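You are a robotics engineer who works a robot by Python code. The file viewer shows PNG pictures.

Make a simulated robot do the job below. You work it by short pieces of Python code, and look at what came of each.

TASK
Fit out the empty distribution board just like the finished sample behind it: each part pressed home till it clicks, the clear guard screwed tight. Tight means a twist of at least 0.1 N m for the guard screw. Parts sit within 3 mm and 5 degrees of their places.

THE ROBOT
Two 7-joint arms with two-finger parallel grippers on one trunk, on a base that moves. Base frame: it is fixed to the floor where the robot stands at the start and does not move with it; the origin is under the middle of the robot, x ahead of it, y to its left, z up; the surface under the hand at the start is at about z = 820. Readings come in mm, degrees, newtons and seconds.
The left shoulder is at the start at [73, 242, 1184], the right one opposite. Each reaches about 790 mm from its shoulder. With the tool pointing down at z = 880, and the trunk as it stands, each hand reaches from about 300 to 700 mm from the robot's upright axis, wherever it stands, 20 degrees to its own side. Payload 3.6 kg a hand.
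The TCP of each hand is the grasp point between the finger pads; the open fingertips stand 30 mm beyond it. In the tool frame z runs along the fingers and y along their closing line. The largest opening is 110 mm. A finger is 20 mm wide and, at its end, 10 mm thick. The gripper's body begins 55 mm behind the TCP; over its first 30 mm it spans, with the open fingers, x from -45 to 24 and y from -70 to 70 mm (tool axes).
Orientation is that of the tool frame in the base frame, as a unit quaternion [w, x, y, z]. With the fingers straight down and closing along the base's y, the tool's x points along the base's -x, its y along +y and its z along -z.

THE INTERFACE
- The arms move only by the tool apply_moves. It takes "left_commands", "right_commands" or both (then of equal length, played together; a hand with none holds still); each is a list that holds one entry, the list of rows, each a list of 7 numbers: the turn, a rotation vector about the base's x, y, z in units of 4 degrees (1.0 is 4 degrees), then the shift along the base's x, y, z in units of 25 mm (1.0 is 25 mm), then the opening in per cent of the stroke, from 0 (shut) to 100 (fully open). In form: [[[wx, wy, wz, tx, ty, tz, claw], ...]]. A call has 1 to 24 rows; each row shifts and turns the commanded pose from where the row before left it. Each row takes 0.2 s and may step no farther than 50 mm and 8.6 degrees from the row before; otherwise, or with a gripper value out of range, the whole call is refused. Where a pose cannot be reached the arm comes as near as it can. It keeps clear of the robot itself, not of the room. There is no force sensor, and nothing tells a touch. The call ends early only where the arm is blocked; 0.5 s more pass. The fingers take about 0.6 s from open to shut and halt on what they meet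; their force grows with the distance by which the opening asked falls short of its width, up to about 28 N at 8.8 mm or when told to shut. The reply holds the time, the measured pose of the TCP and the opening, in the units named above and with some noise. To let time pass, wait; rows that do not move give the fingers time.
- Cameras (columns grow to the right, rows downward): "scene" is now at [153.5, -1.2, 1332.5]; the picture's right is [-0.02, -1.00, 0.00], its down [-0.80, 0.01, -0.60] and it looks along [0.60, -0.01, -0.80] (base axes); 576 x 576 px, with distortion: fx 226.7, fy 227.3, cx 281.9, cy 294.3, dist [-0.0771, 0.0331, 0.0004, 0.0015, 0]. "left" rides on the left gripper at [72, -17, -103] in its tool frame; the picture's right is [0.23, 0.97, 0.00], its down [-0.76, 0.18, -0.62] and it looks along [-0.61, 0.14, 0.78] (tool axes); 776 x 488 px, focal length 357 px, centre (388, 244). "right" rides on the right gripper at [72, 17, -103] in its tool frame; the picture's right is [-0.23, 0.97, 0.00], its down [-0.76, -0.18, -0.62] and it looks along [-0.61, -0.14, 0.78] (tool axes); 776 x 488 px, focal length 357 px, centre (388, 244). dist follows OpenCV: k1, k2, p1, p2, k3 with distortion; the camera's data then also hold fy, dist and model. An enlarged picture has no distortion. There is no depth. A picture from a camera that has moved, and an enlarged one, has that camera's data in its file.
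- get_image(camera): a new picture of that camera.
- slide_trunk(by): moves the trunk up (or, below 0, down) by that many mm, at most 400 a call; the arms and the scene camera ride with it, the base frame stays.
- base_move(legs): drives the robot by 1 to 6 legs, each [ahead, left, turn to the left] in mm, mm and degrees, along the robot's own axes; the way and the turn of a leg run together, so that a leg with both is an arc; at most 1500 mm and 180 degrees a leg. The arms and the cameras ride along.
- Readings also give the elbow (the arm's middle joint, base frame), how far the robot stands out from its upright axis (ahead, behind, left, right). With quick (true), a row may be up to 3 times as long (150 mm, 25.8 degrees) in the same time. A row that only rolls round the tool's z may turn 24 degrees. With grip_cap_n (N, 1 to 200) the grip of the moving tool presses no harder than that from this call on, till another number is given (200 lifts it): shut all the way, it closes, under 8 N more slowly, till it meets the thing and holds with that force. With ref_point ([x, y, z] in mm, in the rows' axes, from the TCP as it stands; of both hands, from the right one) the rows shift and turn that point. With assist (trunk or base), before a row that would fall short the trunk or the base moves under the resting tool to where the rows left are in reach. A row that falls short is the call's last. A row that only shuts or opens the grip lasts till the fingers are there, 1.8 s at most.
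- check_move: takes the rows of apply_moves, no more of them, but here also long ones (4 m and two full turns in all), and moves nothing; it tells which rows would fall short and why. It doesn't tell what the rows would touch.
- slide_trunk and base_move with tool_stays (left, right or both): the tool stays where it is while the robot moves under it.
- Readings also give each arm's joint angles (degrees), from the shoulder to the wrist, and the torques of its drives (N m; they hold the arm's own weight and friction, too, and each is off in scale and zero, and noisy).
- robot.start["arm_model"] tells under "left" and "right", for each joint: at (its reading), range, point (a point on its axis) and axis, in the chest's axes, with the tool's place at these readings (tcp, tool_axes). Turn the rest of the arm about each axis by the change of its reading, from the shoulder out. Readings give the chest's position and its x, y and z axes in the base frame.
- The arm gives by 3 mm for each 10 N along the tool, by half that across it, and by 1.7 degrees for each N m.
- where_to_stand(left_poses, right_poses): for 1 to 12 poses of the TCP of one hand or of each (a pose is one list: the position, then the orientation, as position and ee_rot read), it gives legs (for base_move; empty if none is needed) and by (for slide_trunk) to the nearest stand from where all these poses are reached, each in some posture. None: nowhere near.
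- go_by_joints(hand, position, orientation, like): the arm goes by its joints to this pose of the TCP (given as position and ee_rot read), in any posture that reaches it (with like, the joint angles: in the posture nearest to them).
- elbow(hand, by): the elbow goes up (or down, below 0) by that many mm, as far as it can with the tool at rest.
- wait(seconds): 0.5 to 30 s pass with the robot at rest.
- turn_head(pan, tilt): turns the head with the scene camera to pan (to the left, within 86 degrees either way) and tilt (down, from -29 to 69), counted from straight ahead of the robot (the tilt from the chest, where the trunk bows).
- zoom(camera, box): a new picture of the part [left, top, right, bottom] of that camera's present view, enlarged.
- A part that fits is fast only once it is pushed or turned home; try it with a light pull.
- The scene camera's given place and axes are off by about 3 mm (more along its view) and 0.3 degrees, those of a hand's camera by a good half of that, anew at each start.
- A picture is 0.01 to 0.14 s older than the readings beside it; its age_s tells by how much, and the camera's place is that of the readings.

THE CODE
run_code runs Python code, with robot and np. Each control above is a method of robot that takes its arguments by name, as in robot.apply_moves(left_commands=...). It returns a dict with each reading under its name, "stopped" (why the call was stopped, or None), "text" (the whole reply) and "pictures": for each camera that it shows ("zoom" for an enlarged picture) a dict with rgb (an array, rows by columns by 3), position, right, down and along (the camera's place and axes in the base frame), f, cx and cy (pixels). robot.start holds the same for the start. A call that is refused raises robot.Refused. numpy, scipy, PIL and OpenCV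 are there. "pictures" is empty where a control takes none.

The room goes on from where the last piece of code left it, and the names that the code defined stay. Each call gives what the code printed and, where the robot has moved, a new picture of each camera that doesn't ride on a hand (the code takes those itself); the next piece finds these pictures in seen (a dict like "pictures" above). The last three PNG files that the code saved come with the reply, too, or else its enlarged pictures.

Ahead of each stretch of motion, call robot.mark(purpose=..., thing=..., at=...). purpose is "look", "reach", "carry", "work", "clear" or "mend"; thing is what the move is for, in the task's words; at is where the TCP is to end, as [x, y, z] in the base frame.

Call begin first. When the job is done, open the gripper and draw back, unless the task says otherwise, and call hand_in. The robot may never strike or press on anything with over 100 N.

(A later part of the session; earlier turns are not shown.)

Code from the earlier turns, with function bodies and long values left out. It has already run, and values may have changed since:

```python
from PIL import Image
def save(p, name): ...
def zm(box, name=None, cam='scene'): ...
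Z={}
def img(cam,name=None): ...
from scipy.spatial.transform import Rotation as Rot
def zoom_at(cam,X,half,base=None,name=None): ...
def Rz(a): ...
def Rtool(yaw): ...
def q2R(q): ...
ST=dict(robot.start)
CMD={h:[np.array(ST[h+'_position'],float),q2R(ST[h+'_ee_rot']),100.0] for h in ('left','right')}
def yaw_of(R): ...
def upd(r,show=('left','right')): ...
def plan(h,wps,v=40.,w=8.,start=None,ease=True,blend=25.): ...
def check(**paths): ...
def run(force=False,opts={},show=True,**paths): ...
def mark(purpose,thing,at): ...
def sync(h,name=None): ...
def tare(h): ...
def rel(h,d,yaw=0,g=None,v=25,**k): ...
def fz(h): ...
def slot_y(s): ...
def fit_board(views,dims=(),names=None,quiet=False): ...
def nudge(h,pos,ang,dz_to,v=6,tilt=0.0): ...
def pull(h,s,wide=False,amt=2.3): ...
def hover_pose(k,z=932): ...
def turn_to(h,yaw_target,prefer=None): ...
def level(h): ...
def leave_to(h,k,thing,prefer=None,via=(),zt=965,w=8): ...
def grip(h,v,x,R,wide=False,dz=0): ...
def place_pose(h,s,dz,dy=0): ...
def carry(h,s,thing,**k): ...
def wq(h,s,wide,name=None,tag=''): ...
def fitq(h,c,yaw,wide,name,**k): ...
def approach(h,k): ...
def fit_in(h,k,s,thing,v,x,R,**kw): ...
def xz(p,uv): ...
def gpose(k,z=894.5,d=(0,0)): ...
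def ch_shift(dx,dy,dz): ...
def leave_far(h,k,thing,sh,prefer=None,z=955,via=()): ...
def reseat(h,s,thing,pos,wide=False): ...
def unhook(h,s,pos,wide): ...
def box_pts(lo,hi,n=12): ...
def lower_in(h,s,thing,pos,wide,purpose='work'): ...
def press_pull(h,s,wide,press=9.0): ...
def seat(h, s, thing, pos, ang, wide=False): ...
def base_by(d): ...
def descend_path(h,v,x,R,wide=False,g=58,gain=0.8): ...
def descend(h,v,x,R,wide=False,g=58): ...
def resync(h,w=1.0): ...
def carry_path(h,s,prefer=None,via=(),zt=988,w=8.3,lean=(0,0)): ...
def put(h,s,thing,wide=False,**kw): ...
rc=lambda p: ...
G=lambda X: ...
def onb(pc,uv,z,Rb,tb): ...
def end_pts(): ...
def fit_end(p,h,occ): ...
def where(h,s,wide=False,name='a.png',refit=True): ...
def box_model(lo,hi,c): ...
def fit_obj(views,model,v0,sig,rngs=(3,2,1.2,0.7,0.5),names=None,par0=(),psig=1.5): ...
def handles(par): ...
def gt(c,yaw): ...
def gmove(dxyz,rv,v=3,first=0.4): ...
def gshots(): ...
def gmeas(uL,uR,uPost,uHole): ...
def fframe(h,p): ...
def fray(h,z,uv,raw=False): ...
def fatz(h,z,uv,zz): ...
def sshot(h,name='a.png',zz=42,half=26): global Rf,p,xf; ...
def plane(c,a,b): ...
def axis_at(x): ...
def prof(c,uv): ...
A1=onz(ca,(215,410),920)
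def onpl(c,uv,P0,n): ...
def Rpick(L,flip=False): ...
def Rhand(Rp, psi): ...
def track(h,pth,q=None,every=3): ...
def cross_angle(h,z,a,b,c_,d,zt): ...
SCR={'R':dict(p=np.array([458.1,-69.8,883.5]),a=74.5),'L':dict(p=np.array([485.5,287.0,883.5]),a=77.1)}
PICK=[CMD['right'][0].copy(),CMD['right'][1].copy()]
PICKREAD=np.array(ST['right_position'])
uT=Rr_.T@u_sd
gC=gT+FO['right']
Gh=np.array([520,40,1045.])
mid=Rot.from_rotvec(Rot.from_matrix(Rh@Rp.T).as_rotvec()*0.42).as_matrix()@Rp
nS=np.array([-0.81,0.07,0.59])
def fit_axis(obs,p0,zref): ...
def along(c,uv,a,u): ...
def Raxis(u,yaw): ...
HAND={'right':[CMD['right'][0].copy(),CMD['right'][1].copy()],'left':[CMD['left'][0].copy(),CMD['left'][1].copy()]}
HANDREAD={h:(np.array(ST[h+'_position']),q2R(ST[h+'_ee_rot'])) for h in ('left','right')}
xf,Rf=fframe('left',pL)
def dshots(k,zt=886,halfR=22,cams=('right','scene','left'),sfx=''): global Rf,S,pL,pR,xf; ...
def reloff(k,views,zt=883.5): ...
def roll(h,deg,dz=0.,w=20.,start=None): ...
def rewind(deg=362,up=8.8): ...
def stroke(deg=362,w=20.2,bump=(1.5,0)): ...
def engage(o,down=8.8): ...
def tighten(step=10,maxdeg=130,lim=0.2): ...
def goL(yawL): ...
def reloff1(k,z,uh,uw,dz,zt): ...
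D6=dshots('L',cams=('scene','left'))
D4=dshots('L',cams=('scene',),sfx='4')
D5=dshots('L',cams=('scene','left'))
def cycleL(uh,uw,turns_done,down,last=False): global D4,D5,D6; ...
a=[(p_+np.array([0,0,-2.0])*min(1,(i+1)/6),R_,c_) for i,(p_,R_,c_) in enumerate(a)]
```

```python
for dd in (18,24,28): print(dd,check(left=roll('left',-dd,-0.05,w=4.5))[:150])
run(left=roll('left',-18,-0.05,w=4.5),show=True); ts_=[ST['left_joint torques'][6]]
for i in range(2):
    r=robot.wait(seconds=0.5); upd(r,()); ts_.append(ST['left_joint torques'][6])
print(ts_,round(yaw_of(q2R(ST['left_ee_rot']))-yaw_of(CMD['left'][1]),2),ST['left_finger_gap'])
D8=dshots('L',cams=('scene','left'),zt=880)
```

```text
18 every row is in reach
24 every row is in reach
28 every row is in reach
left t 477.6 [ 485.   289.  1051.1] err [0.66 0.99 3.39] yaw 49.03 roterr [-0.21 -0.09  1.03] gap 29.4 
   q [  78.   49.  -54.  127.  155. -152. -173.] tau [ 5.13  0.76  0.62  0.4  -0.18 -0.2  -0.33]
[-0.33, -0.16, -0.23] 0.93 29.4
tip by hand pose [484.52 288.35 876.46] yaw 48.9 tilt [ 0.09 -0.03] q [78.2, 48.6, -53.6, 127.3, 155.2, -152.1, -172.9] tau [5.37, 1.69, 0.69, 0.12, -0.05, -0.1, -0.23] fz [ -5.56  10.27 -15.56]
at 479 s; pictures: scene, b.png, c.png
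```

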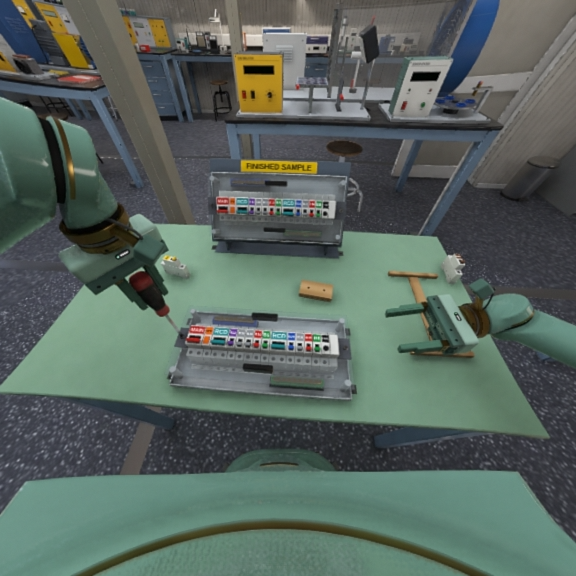

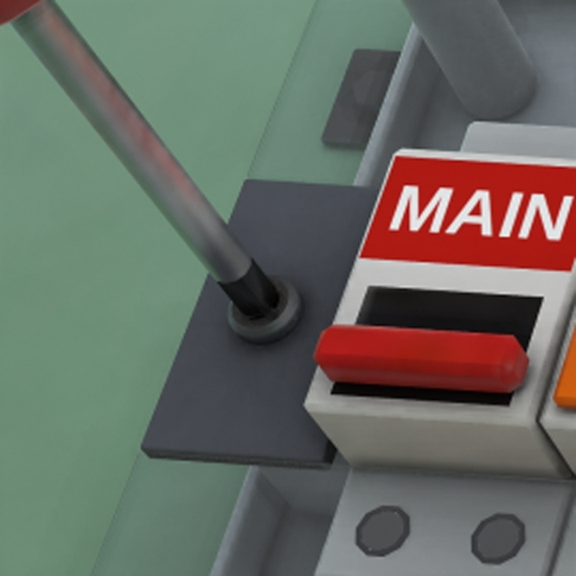

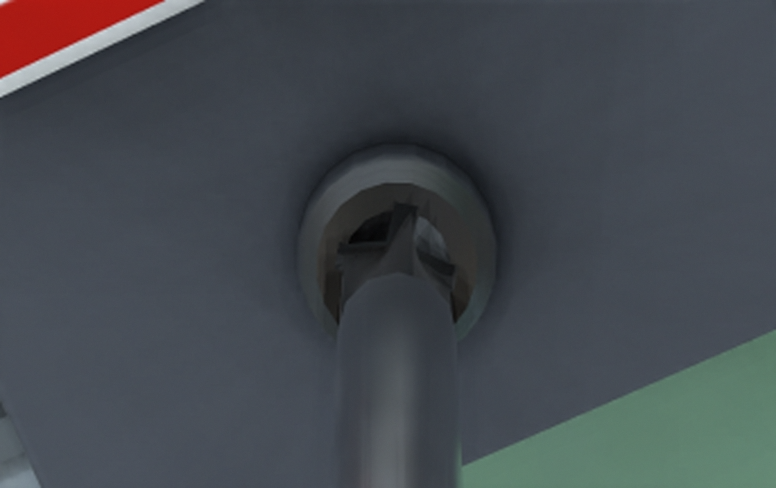

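```python
run(left=roll('left',-5,-0.02,w=2.5),show=True); ts_=[ST['left_joint torques'][6]]
r=robot.wait(seconds=0.5); upd(r,()); ts_.append(ST['left_joint torques'][6])
print('tight',ts_,ST['left_joint angles'])
D8=dshots('L',cams=('left',),zt=880,sfx='8')
P_,R_,c_=CMD['left']
mark('clear','guard screw',P_+[0,0,22])
run(left=[(P_+[0,0,5],Rz(1.0)@R_,c_),(P_+[0,0,14],Rz(1.5)@R_,c_),(P_+[0,0,22],Rz(1.5)@R_,c_)]); print('free',ST['left_joint torques'][6])
D9=dshots('L',cams=('scene','left'),zt=880)
```

```text
left t 479.4 [ 484.7  288.5 1051.1] err [0.36 0.49 3.41] yaw 44.16 roterr [-0.02 -0.26  1.16] gap 29.4 
   q [  76.   48.  -51.  128.  159. -158. -173.] tau [ 4.81  1.12  0.95  0.8   0.02 -0.05 -0.34]
tight [-0.34, -0.28] [76.1, 47.5, -51.0, 127.6, 159.1, -157.5, -172.9]
tip by hand pose [485.03 287.95 875.78] yaw 44.0 tilt [ 0.37 -0.03] q [76.1, 47.5, -51.0, 127.6, 159.1, -157.5, -172.9] tau [4.77, 1.23, 0.69, 0.23, 0.08, -0.07, -0.28] fz [ -5.6   10.   -16.91]
left t 480.8 [ 484.8  287.  1064. ] err [ 0.46 -1.01 -5.69] yaw 44.77 roterr [-0.15  0.06  0.27] gap 29.4 
   q [  80.   48.  -52.  127.  161. -156. -172.] tau [11.67  1.68  5.45  0.13  0.02  0.06  0.04]
free 0.04
tip by hand pose [484.46 286.78 889.95] yaw 44.8 tilt [ 0.02 -0.1 ] q [79.9, 47.8, -52.5, 126.8, 161.3, -156.5, -172.2] tau [11.67, 1.68, 5.45, 0.13, 0.02, 0.06, 0.04] fz [-6.12 11.18  3.92]
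at 481 s; pictures: scene, c8.png, b.png, c.png
```

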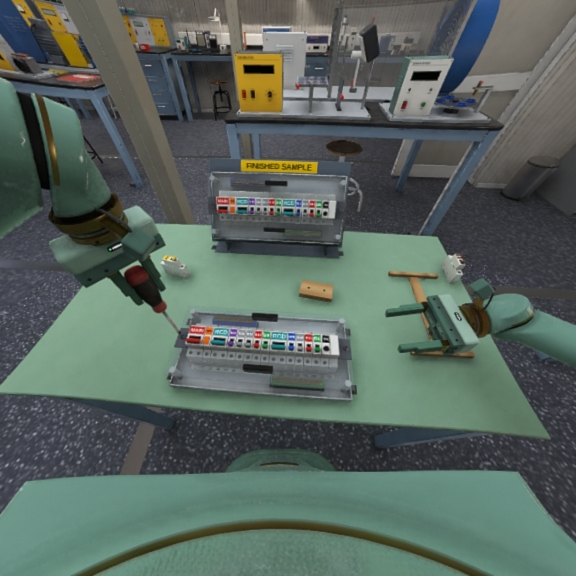

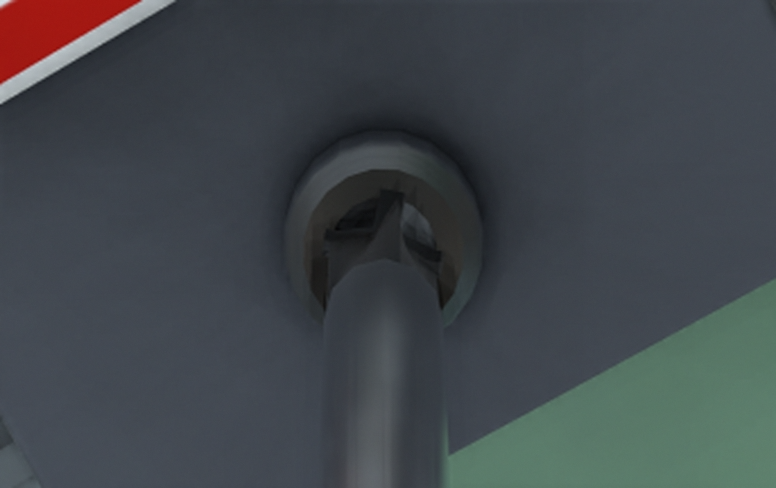

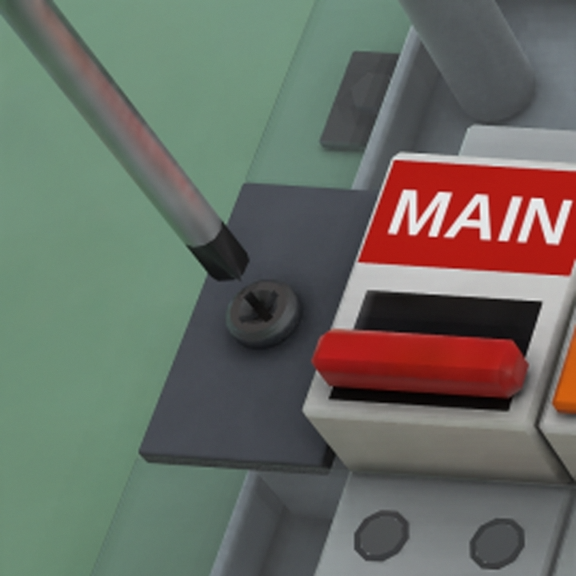

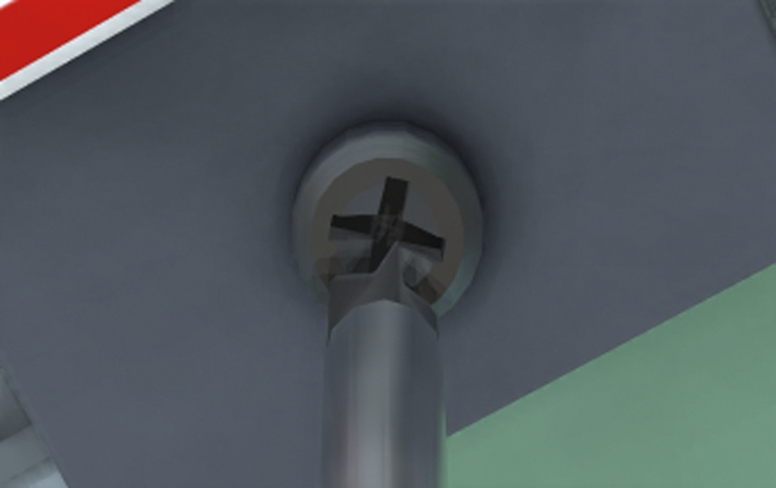

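```python
P_,R_,c_=CMD['left']; PH,RH=HAND['left']
tot=15-(yaw_of(R_)-360); print(tot)
pos=plan('left',[(P_+[2,2,42],None,None),(PH+[0,14,14],None,None),(PH+[0,0,1],None,None)],v=8,blend=10)
n=len(pos); print(n)
Rend=Rz(tot)@R_; tilt=Rot.from_matrix(RH@Rend.T).as_rotvec(); print(np.degrees(tilt))
pl=[(p_,Rot.from_rotvec(tilt*(i+1)/n).as_matrix()@Rz(tot*(i+1)/n)@R_,c_) for i,(p_,_,_) in enumerate(pos)]
print(tot/n)
PR,RR=HAND['right']
pr=plan('right',[(PR-58*RR[:,2],RR,56)],v=30,w=5)
pr=[tuple(CMD['right'])]*(n-len(pr))+pr
print(check(left=pl,right=pr))
mark('carry','screwdriver',PH)
run(left=pl,right=pr)
pR,x,R=sync('right','r.png'); xr,Rr_=fframe('right',pR)
pL,x,R=sync('left','l.png'); xf,Rf=fframe('left',pL)
S=img('scene'); Z['hb1']=zoom_at('scene',Gh+[0,0,10],55,S,'c.png')
```

```text
330.49955948678047
39
[2.56 0.64 0.  ]
8.474347679148217
every row is in reach
left t 489.5 [ 521.5   37.7 1089.6] err [ 1.14 -0.64 -7.41] yaw 15.06 roterr [-0.22  0.02  0.06] gap 29.4 
   q [ 134.    1. -113.   91.  153.  -88.  117.] tau [13.37  3.35  4.62 -3.15  0.1  -0.07  0.12]
right t 489.5 [ 521.1  -40.9 1021.9] err [-0.64 -2.53 -3.13] yaw -88.32 roterr [ 0.14  0.09 -0.32] gap 56.8 
   q [  32.   47.  -40.  105.  -41.   64. -114.] tau [10.03  6.64  6.43  5.29  0.78  0.15 -0.12]
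right true [ 520.95  -39.91 1022.56] yaw -88.28 tilt [-1.66 75.87] minus cmd [-0.78 -1.53 -2.47] [ 0.1   0.04 -0.28]
left true [ 521.34   38.12 1090.33] yaw 15.17 tilt [-0.67  2.36] minus cmd [ 0.99 -0.22 -6.67] [-0.21  0.02  0.17]
at 490 s; pictures: scene, r.png, l.png, c.png
```

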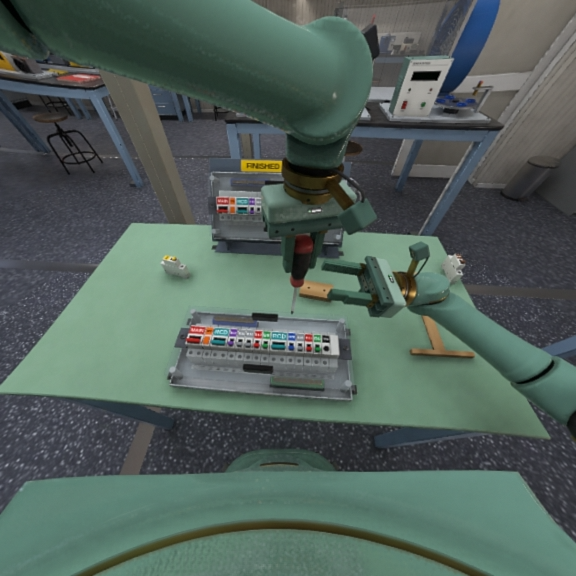

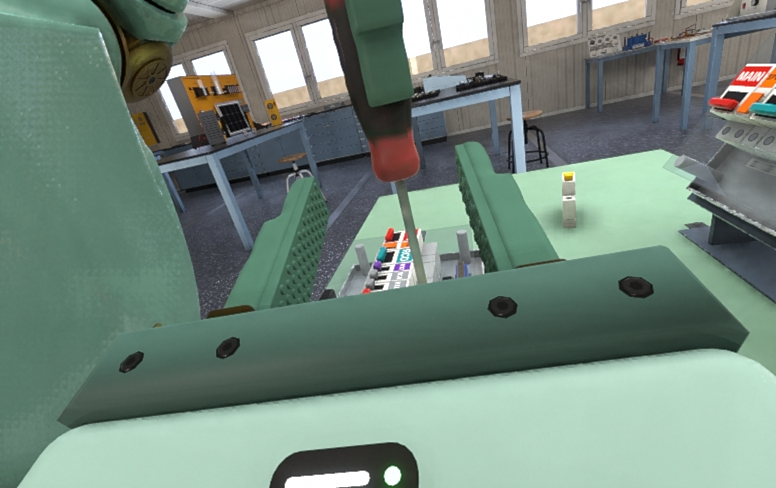

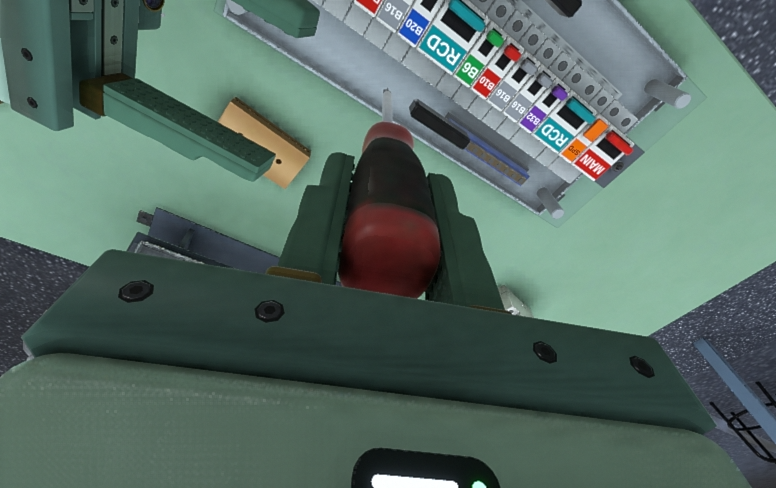

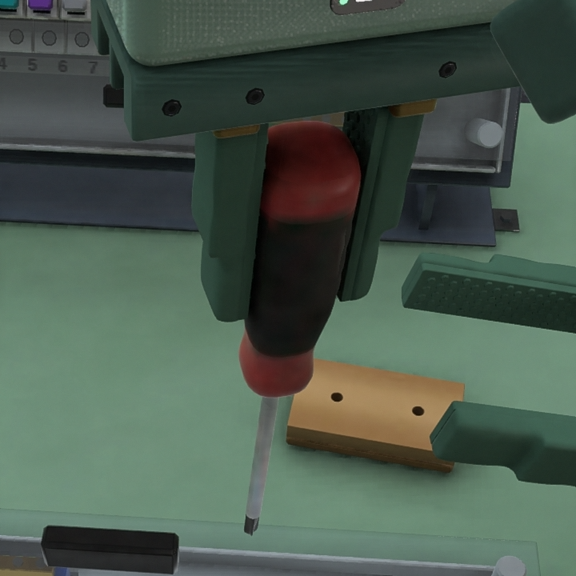

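```python
xl0,_=fframe('left',Z['hoL3']); xr0,_=fframe('right',Z['hoR3'])
dl=0.5*((np.array(ST['left_position'])-HANDREAD['left'][0])+(xf-xl0))
dr=0.5*((HANDREAD['right'][0]-np.array(ST['right_position']))+(xr0-xr))
d=dl+dr; print(dl,dr,d)
mark('reach','screwdriver',CMD['right'][0]+d)
run(right=plan('right',[(CMD['right'][0]+d,None,46)],v=22))
pR,x,R=sync('right','r.png'); xr,Rr_=fframe('right',pR)
S=img('scene'); Z['hb2']=zoom_at('scene',Gh+[0,0,10],55,S,'c.png'); save(Z['hoR3'],'a.png')
```

```text
[ 0.83  0.3  -6.56] [-1.14 56.65 15.3 ] [-0.31 56.95  8.74]
right t 491.3 [ 522.1   18.1 1032.6] err [ 0.67 -0.48 -1.17] yaw -88.37 roterr [ 0.43  0.15 -0.37] gap 45.8 
   q [  35.   40.  -44.  107.  -44.   54. -107.] tau [10.97  4.84  6.22  5.77  0.69  0.09 -0.09]
right true [ 521.01   18.53 1030.68] yaw -88.56 tilt [-1.31 75.61] minus cmd [-0.42 -0.05 -3.09] [ 0.39  0.35 -0.57]
at 491 s; pictures: scene, r.png, c.png, a.png
```

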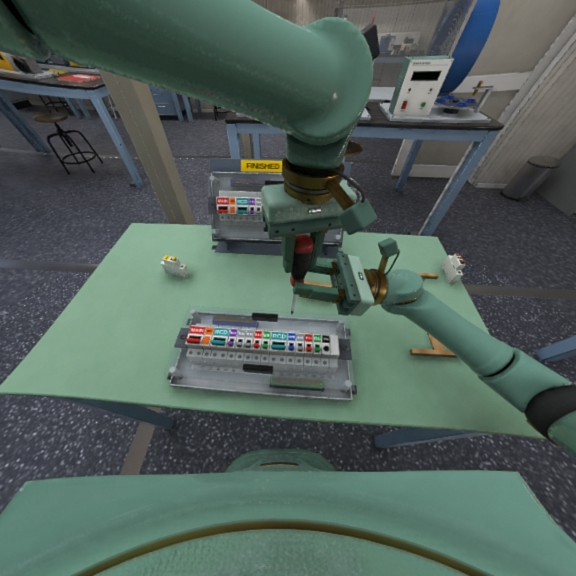

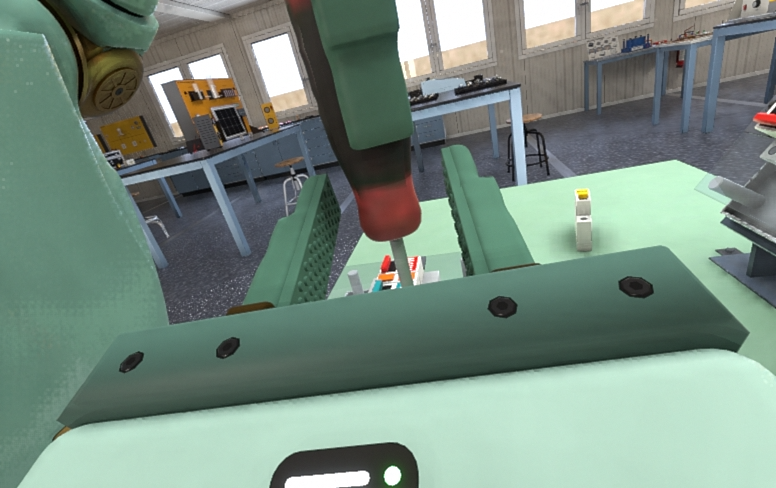

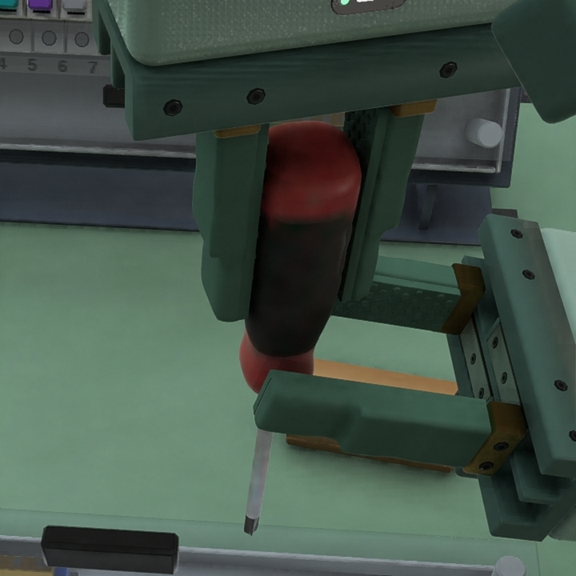

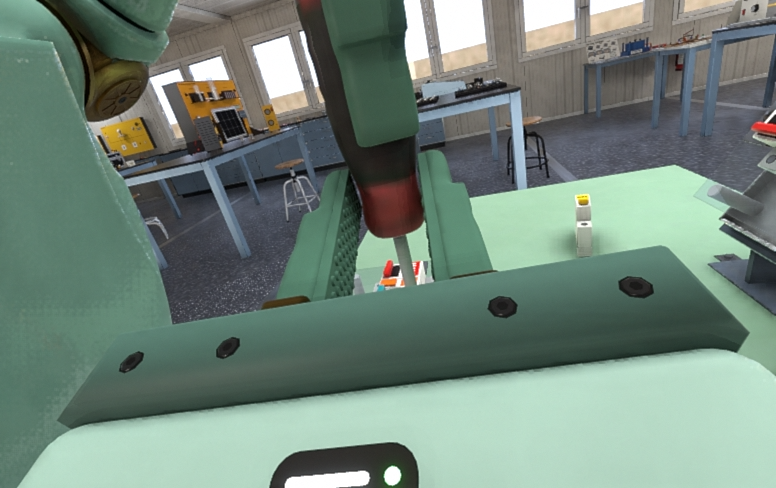

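```python
P_,R_,c_=CMD['right']; d=np.array([-1.9,-0.4,-1.2])
run(right=[(P_+d,R_,38/1.1),(P_+d,R_,38/1.1),(P_+d,R_,0.)],opts={'grip_cap_n':200})
pR,x,R=sync('right','r.png'); xr,Rr_=fframe('right',pR); print(ST['left_finger_gap'])
S=img('scene'); Z['hb3']=zoom_at('scene',Gh+[0,0,10],55,S,'c.png')
```

```text
right t 492.3 [ 518.8   17.7 1031.7] err [-0.73 -0.48 -0.87] yaw -88.58 roterr [ 0.32  0.29 -0.58] gap 26.9 
   q [  35.   40.  -44.  108.  -44.   54. -108.] tau [10.23  4.51  5.57  5.65  0.55  0.3  -0.11]
right true [ 519.83   17.41 1031.22] yaw -88.56 tilt [-1.33 75.63] minus cmd [ 0.3  -0.77 -1.35] [ 0.37  0.3  -0.56]
29.4
at 492 s; pictures: scene, r.png, c.png
```

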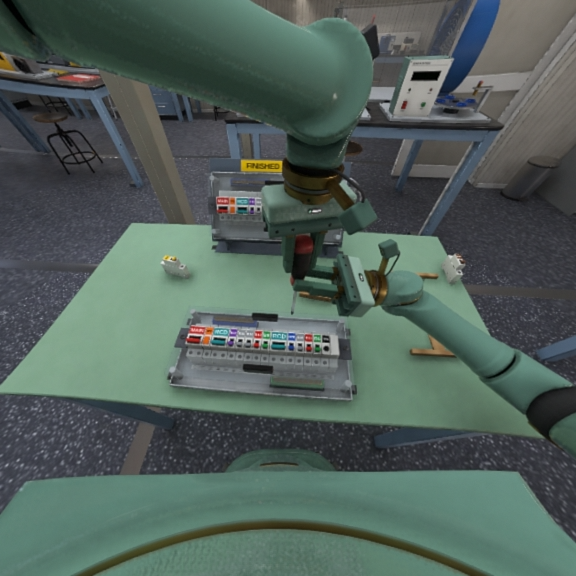

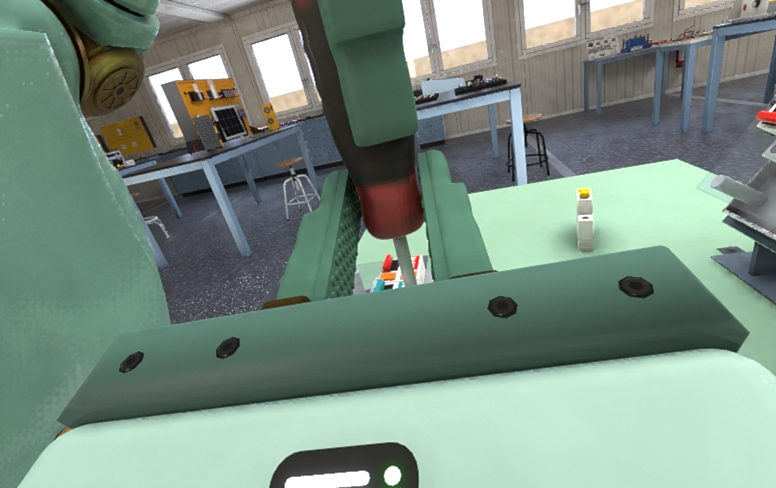

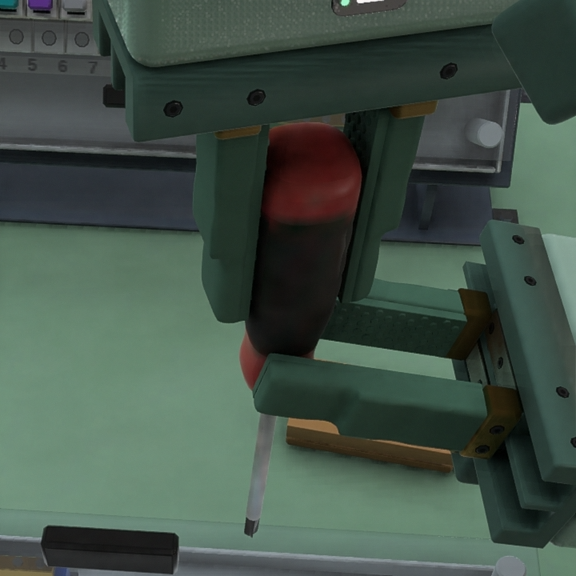

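```python
P_,R_,c_=CMD['left']; st=(P_,R_,52/1.1)
pl=plan('left',[(P_-92*R_[:,2],None,None),(P_-92*R_[:,2]+[-12,70,0],None,None),([450,400,1090],Rtool(-35),60)],v=28,w=6,blend=12,start=st)
PK,RK=PICK
pr=plan('right',[([635,-140,1015],mid,None),(PK+[-55,-6,90],RK,None),(PK+[-6,0,45],None,None),(PK+[0,0,9],None,None)],v=34,w=7.5,blend=20)
pr=[tuple(CMD['right'])]*5+pr
for p_,R_2,c in pr[5:]:
    g_=p_+R_2@gC; u_=R_2@uT; print(g_.round(0),'tip',(g_-123*u_).round(0),'end',(g_+86*u_).round(0),'d %.0f'%(nS@(g_+86*u_-A1)))
print([q[0].round(0).tolist() for q in pl[:8]])
print(len(pl),len(pr),check(left=pl,right=pr))
```

```text
[ 527.   32. 1037.] tip [523.  27. 914.] end [ 530.   35. 1123.] d 325
[ 542.   15. 1033.] tip [528.   1. 911.] end [ 551.   24. 1118.] d 305
[ 556.   -2. 1029.] tip [532. -24. 910.] end [ 573.   13. 1112.] d 283
[ 570.  -20. 1025.] tip [536. -49. 910.] end [ 594.    0. 1105.] d 261
[ 584.  -38. 1021.] tip [540. -72. 911.] end [ 615.  -14. 1097.] d 238
[ 598.  -56. 1017.] tip [543. -95. 914.] end [ 636.  -29. 1089.] d 215
[ 611.  -74. 1012.] tip [ 546. -117.  917.] end [ 657.  -45. 1079.] d 191
[ 625.  -93. 1008.] tip [ 550. -137.  921.] end [ 677.  -62. 1069.] d 168
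[ 638. -112. 1004.] tip [ 554. -157.  926.] end [ 696.  -81. 1059.] d 145
[ 651. -128.  998.] tip [ 558. -172.  930.] end [ 715.  -98. 1046.] d 120
[ 664. -140.  986.] tip [ 564. -181.  928.] end [ 735. -111. 1027.] d 93
[ 678. -151.  975.] tip [ 571. -188.  927.] end [ 753. -124. 1008.] d 66
[ 691. -162.  963.] tip [ 578. -194.  927.] end [ 770. -139.  989.] d 40
[ 704. -173.  952.] tip [ 587. -199.  926.] end [ 786. -154.  971.] d 15
[ 717. -184.  941.] tip [ 596. -203.  925.] end [ 801. -170.  952.] d -9
[ 729. -195.  931.] tip [ 607. -206.  925.] end [ 815. -187.  935.] d -32
[ 749. -197.  913.] tip [ 626. -205.  911.] end [ 835. -192.  915.] d -60
[ 773. -194.  890.] tip [ 650. -202.  888.] end [ 859. -189.  892.] d -93
[ 786. -193.  862.] tip [ 664. -201.  860.] end [ 872. -188.  864.] d -120
[ 789. -193.  846.] tip [ 666. -201.  843.] end [ 875. -188.  847.] d -132
[[521.0, 38.0, 1110.0], [521.0, 37.0, 1137.0], [521.0, 35.0, 1164.0], [521.0, 38.0, 1187.0], [517.0, 62.0, 1189.0], [512.0, 88.0, 1189.0], [507.0, 114.0, 1186.0], [502.0, 139.0, 1177.0]]
19 25 every row is in reach
at 492 s; pictures: scene
```

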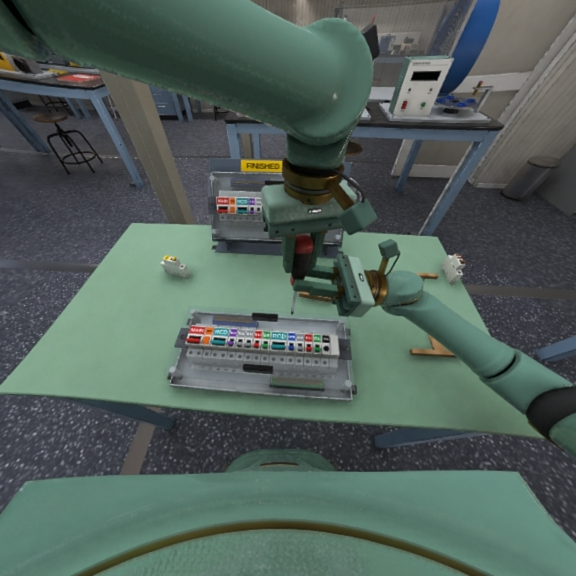

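```python
pr=plan('right',[([635,-140,1015],mid,None),(PK+[-55,-6,90],RK,None),(PK+[-6,0,45],None,None),(PK+[0,0,13],None,None)],v=35,w=7.8,blend=20)
pr=[tuple(CMD['right'])]*5+pr; print(len(pr))
mark('clear','screwdriver',pl[-1][0])
run(left=[st],show=False)
mark('carry','screwdriver',PK)
run(left=pl,right=pr)
pR,x,R=sync('right','r.png'); xr,Rr_=fframe('right',pR); print(xr,PICKREAD)
S=img('scene'); Z['sdS5']=zm([335,215,415,295],'c.png'); tare('right')
```

```text
25
left t 499.5 [ 450.4  399.4 1084.4] err [ 0.4 -0.6 -5.6] yaw -34.55 roterr [-0.36 -0.01  0.45] gap 60.3 
   q [ 125.   77.  -99.  131.  148. -123.   62.] tau [ 7.72 -3.13  4.95 -1.45 -0.03  0.09 -0.01]
right t 499.5 [ 783.1 -193.1  871.6] err [ 0.59 -0.61 -0.01] yaw -176.80 roterr [-0.3  -0.07 -0.3 ] gap 26.8 
   q [  89.   25.  -99.   47. -113.   71.    2.] tau [20.29  1.92  5.56  0.31 -0.21 -0.47 -0.08]
right true [ 782.32 -192.35  870.58] yaw -176.76 tilt [15.01  0.59] minus cmd [-0.19  0.15 -1.03] [-0.26 -0.04 -0.26]
[ 783.67 -193.28  868.86] [ 781.8 -194.4  856.7]
at 499 s; pictures: scene, r.png, c.png
```

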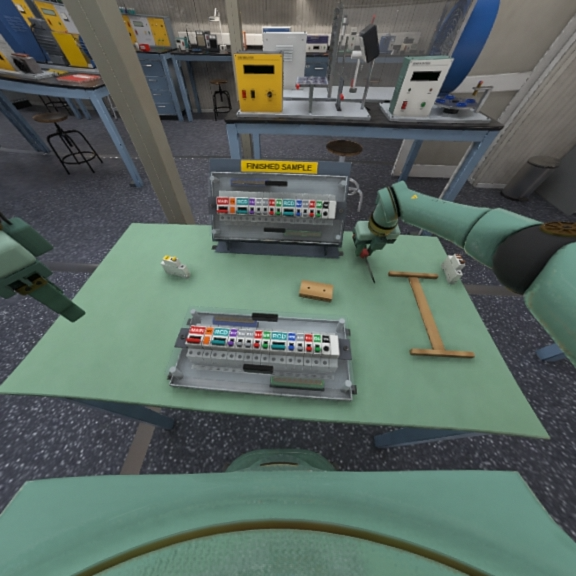

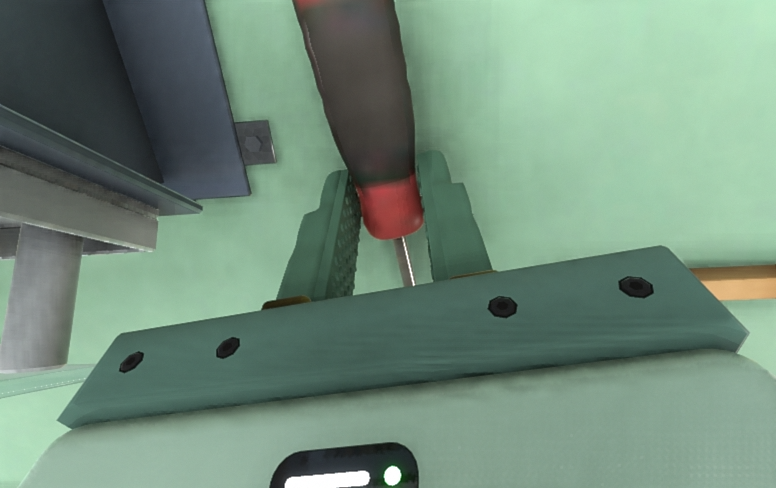

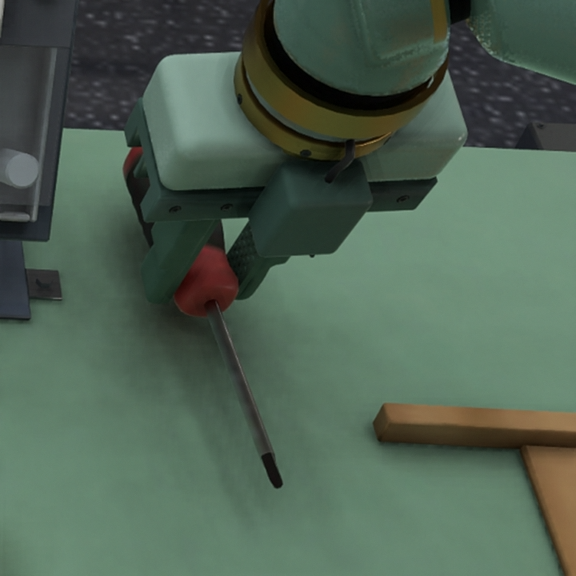

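```python
rel('right',np.array([-1.0,-0.8,-15.3]),v=6)
print(fz('right'))
P_,R_,c_=CMD['right']
mark('clear','screwdriver',P_+[-20,0,70])
run(right=[(P_,R_,32/1.1),(P_,R_,44/1.1)])
pR,x,R=sync('right','r.png')
S=img('scene'); Z['sdS6']=zm([335,215,415,295],'c.png')
```

```text
right t 501.4 [ 780.7 -193.3  856.2] err [-0.81 -0.01 -0.11] yaw -176.68 roterr [-0.2  -0.18 -0.18] gap 26.8 
   q [  87.   25.  -99.   46. -113.   69.    2.] tau [19.97  1.08  5.88  0.11 -0.03 -0.31 -0.14]
[-0.73  0.88 -0.  ]
right t 502.3 [ 782.2 -193.2  856.6] err [0.69 0.09 0.29] yaw -176.68 roterr [-0.2  -0.07 -0.18] gap 43.7 
   q [  88.   24.  -99.   46. -113.   70.    1.] tau [19.7   1.23  5.27  0.26 -0.11 -0.34 -0.14]
right true [ 782.17 -192.56  856.7 ] yaw -176.65 tilt [15.    0.65] minus cmd [0.66 0.73 0.39] [-0.22 -0.03 -0.15]
at 502 s; pictures: scene, r.png, c.png
```

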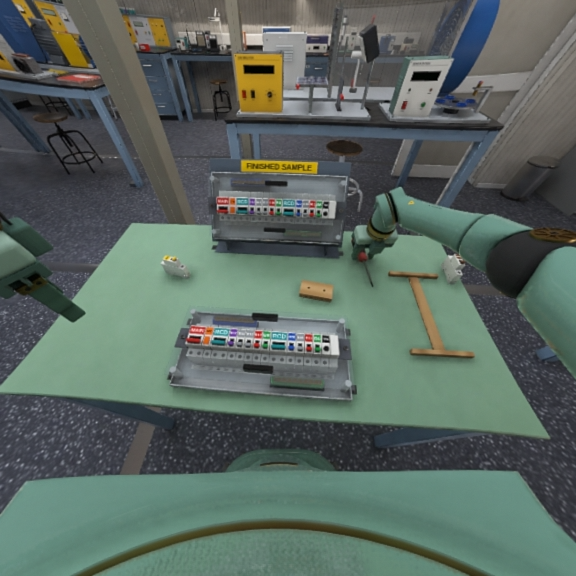

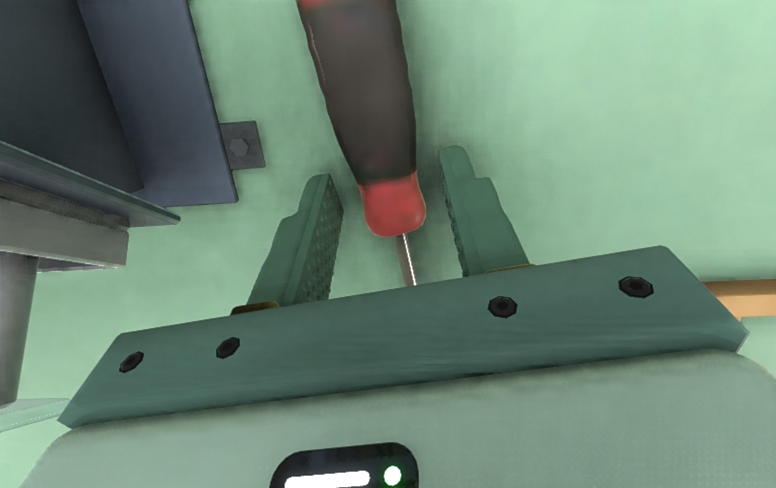

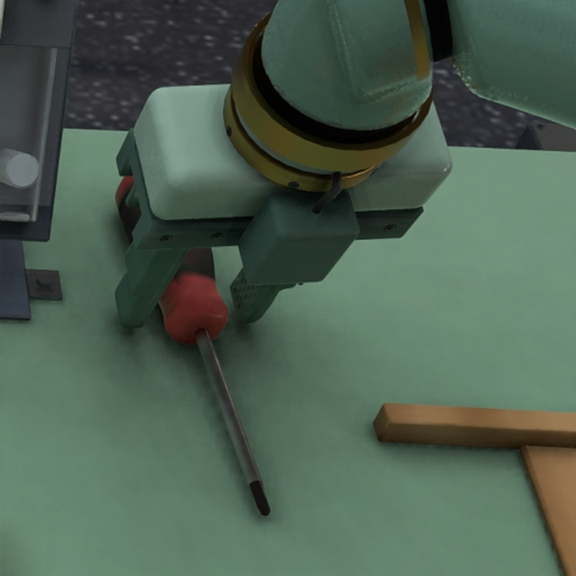

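```python
P_,R_,c_=CMD['right']; end=np.array([560,-330,1040.])
mark('clear','screwdriver',end)
run(right=plan('right',[(P_-65*R_[:,2],None,48),(end,Rtool(-165),80)],v=34,w=5,blend=20))
S=img('scene'); Z['finB']=zm([160,255,365,460],'a.png'); Z['finS']=zm([200,130,365,295],'b.png'); Z['finD']=zm([335,215,415,295],'c.png')
```

```text
right t 505.4 [ 559.7 -329.6 1038.5] err [-0.3  0.4 -1.5] yaw -164.94 roterr [-0.18 -0.37  0.06] gap 80.1 
   q [ 124.   71. -112.  103. -117.  109.  -19.] tau [11.87 -4.39  8.01 -0.45 -0.09 -0.08 -0.15]
at 505 s; pictures: scene, a.png, b.png, c.png
```

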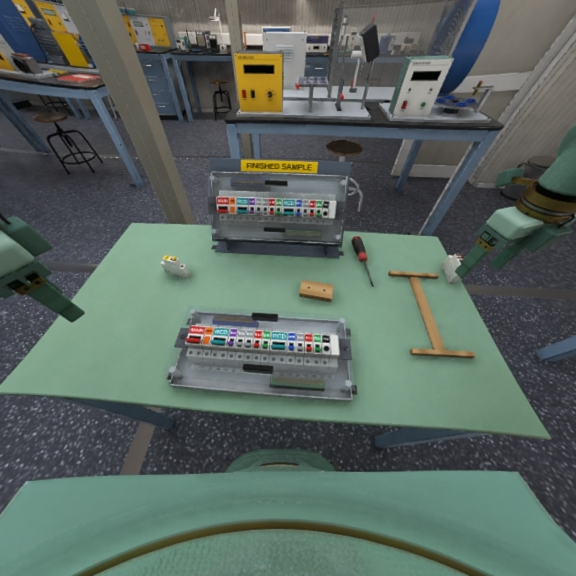

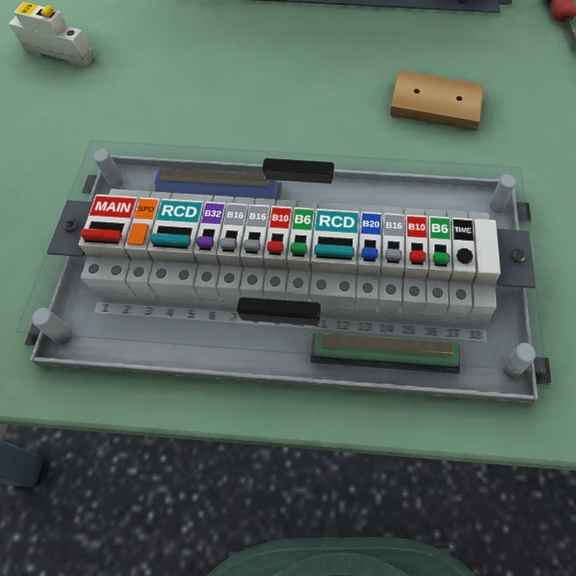

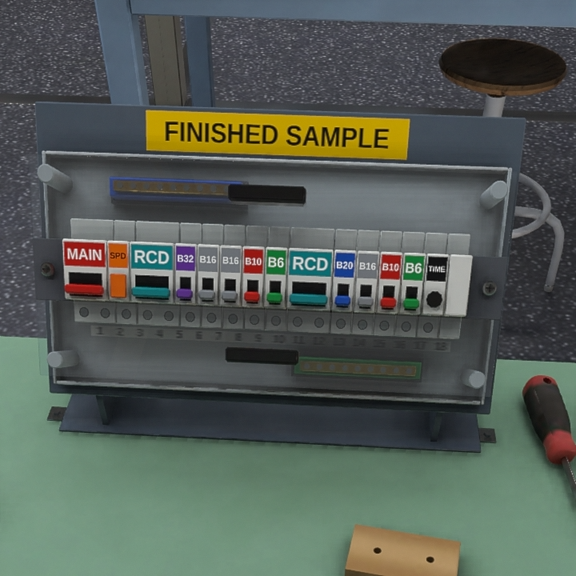

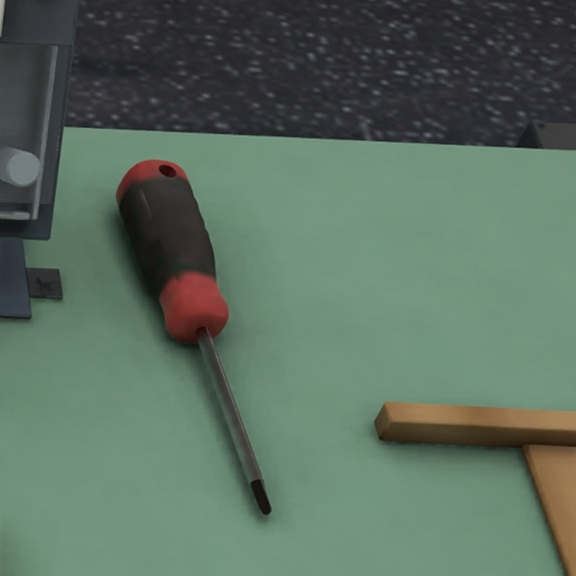

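```python
zm([165,300,270,405],'a.png'); zm([258,300,363,405],'b.png')
zl=zoom_at('scene',SCR['L']['p']-[0,0,5],9,S); zr=zoom_at('scene',SCR['R']['p']-[0,0,5],9,S)
Image.fromarray(np.hstack([np.asarray(zl['rgb']),np.asarray(zr['rgb'])]).astype(np.uint8)).save('c.png')
```

```text
at 505 s; pictures: a.png, b.png, c.png
```

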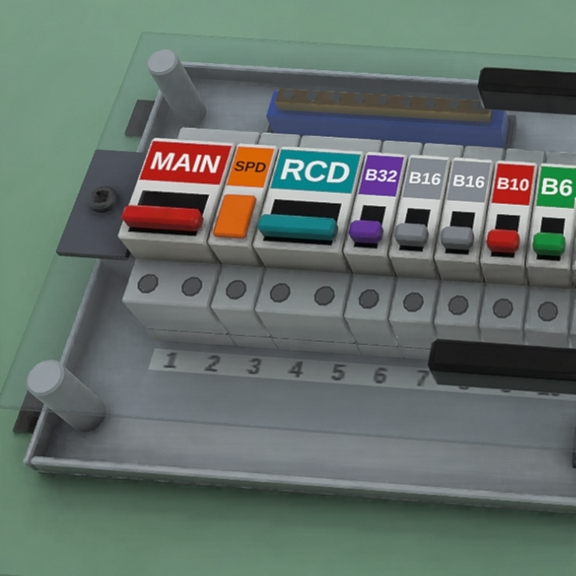

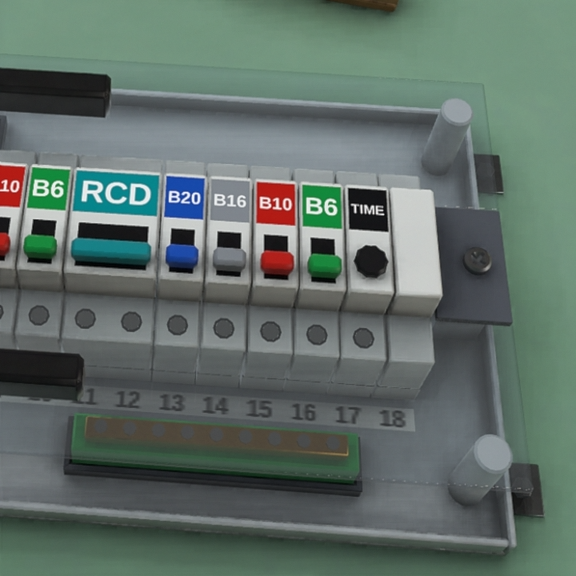

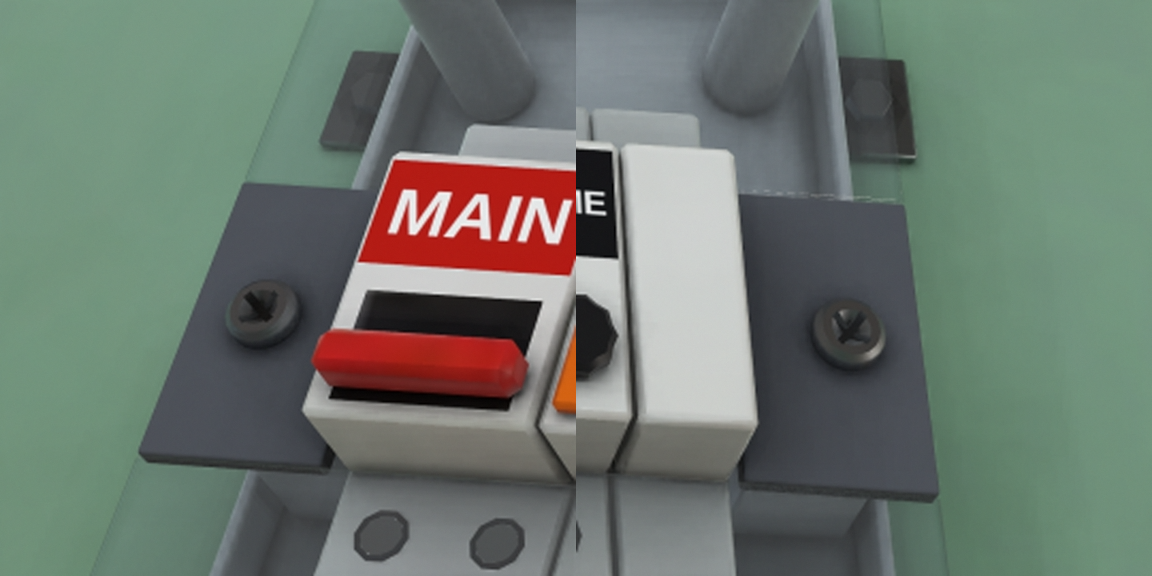

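Request:
hand_in()

```text
Handed in.
```

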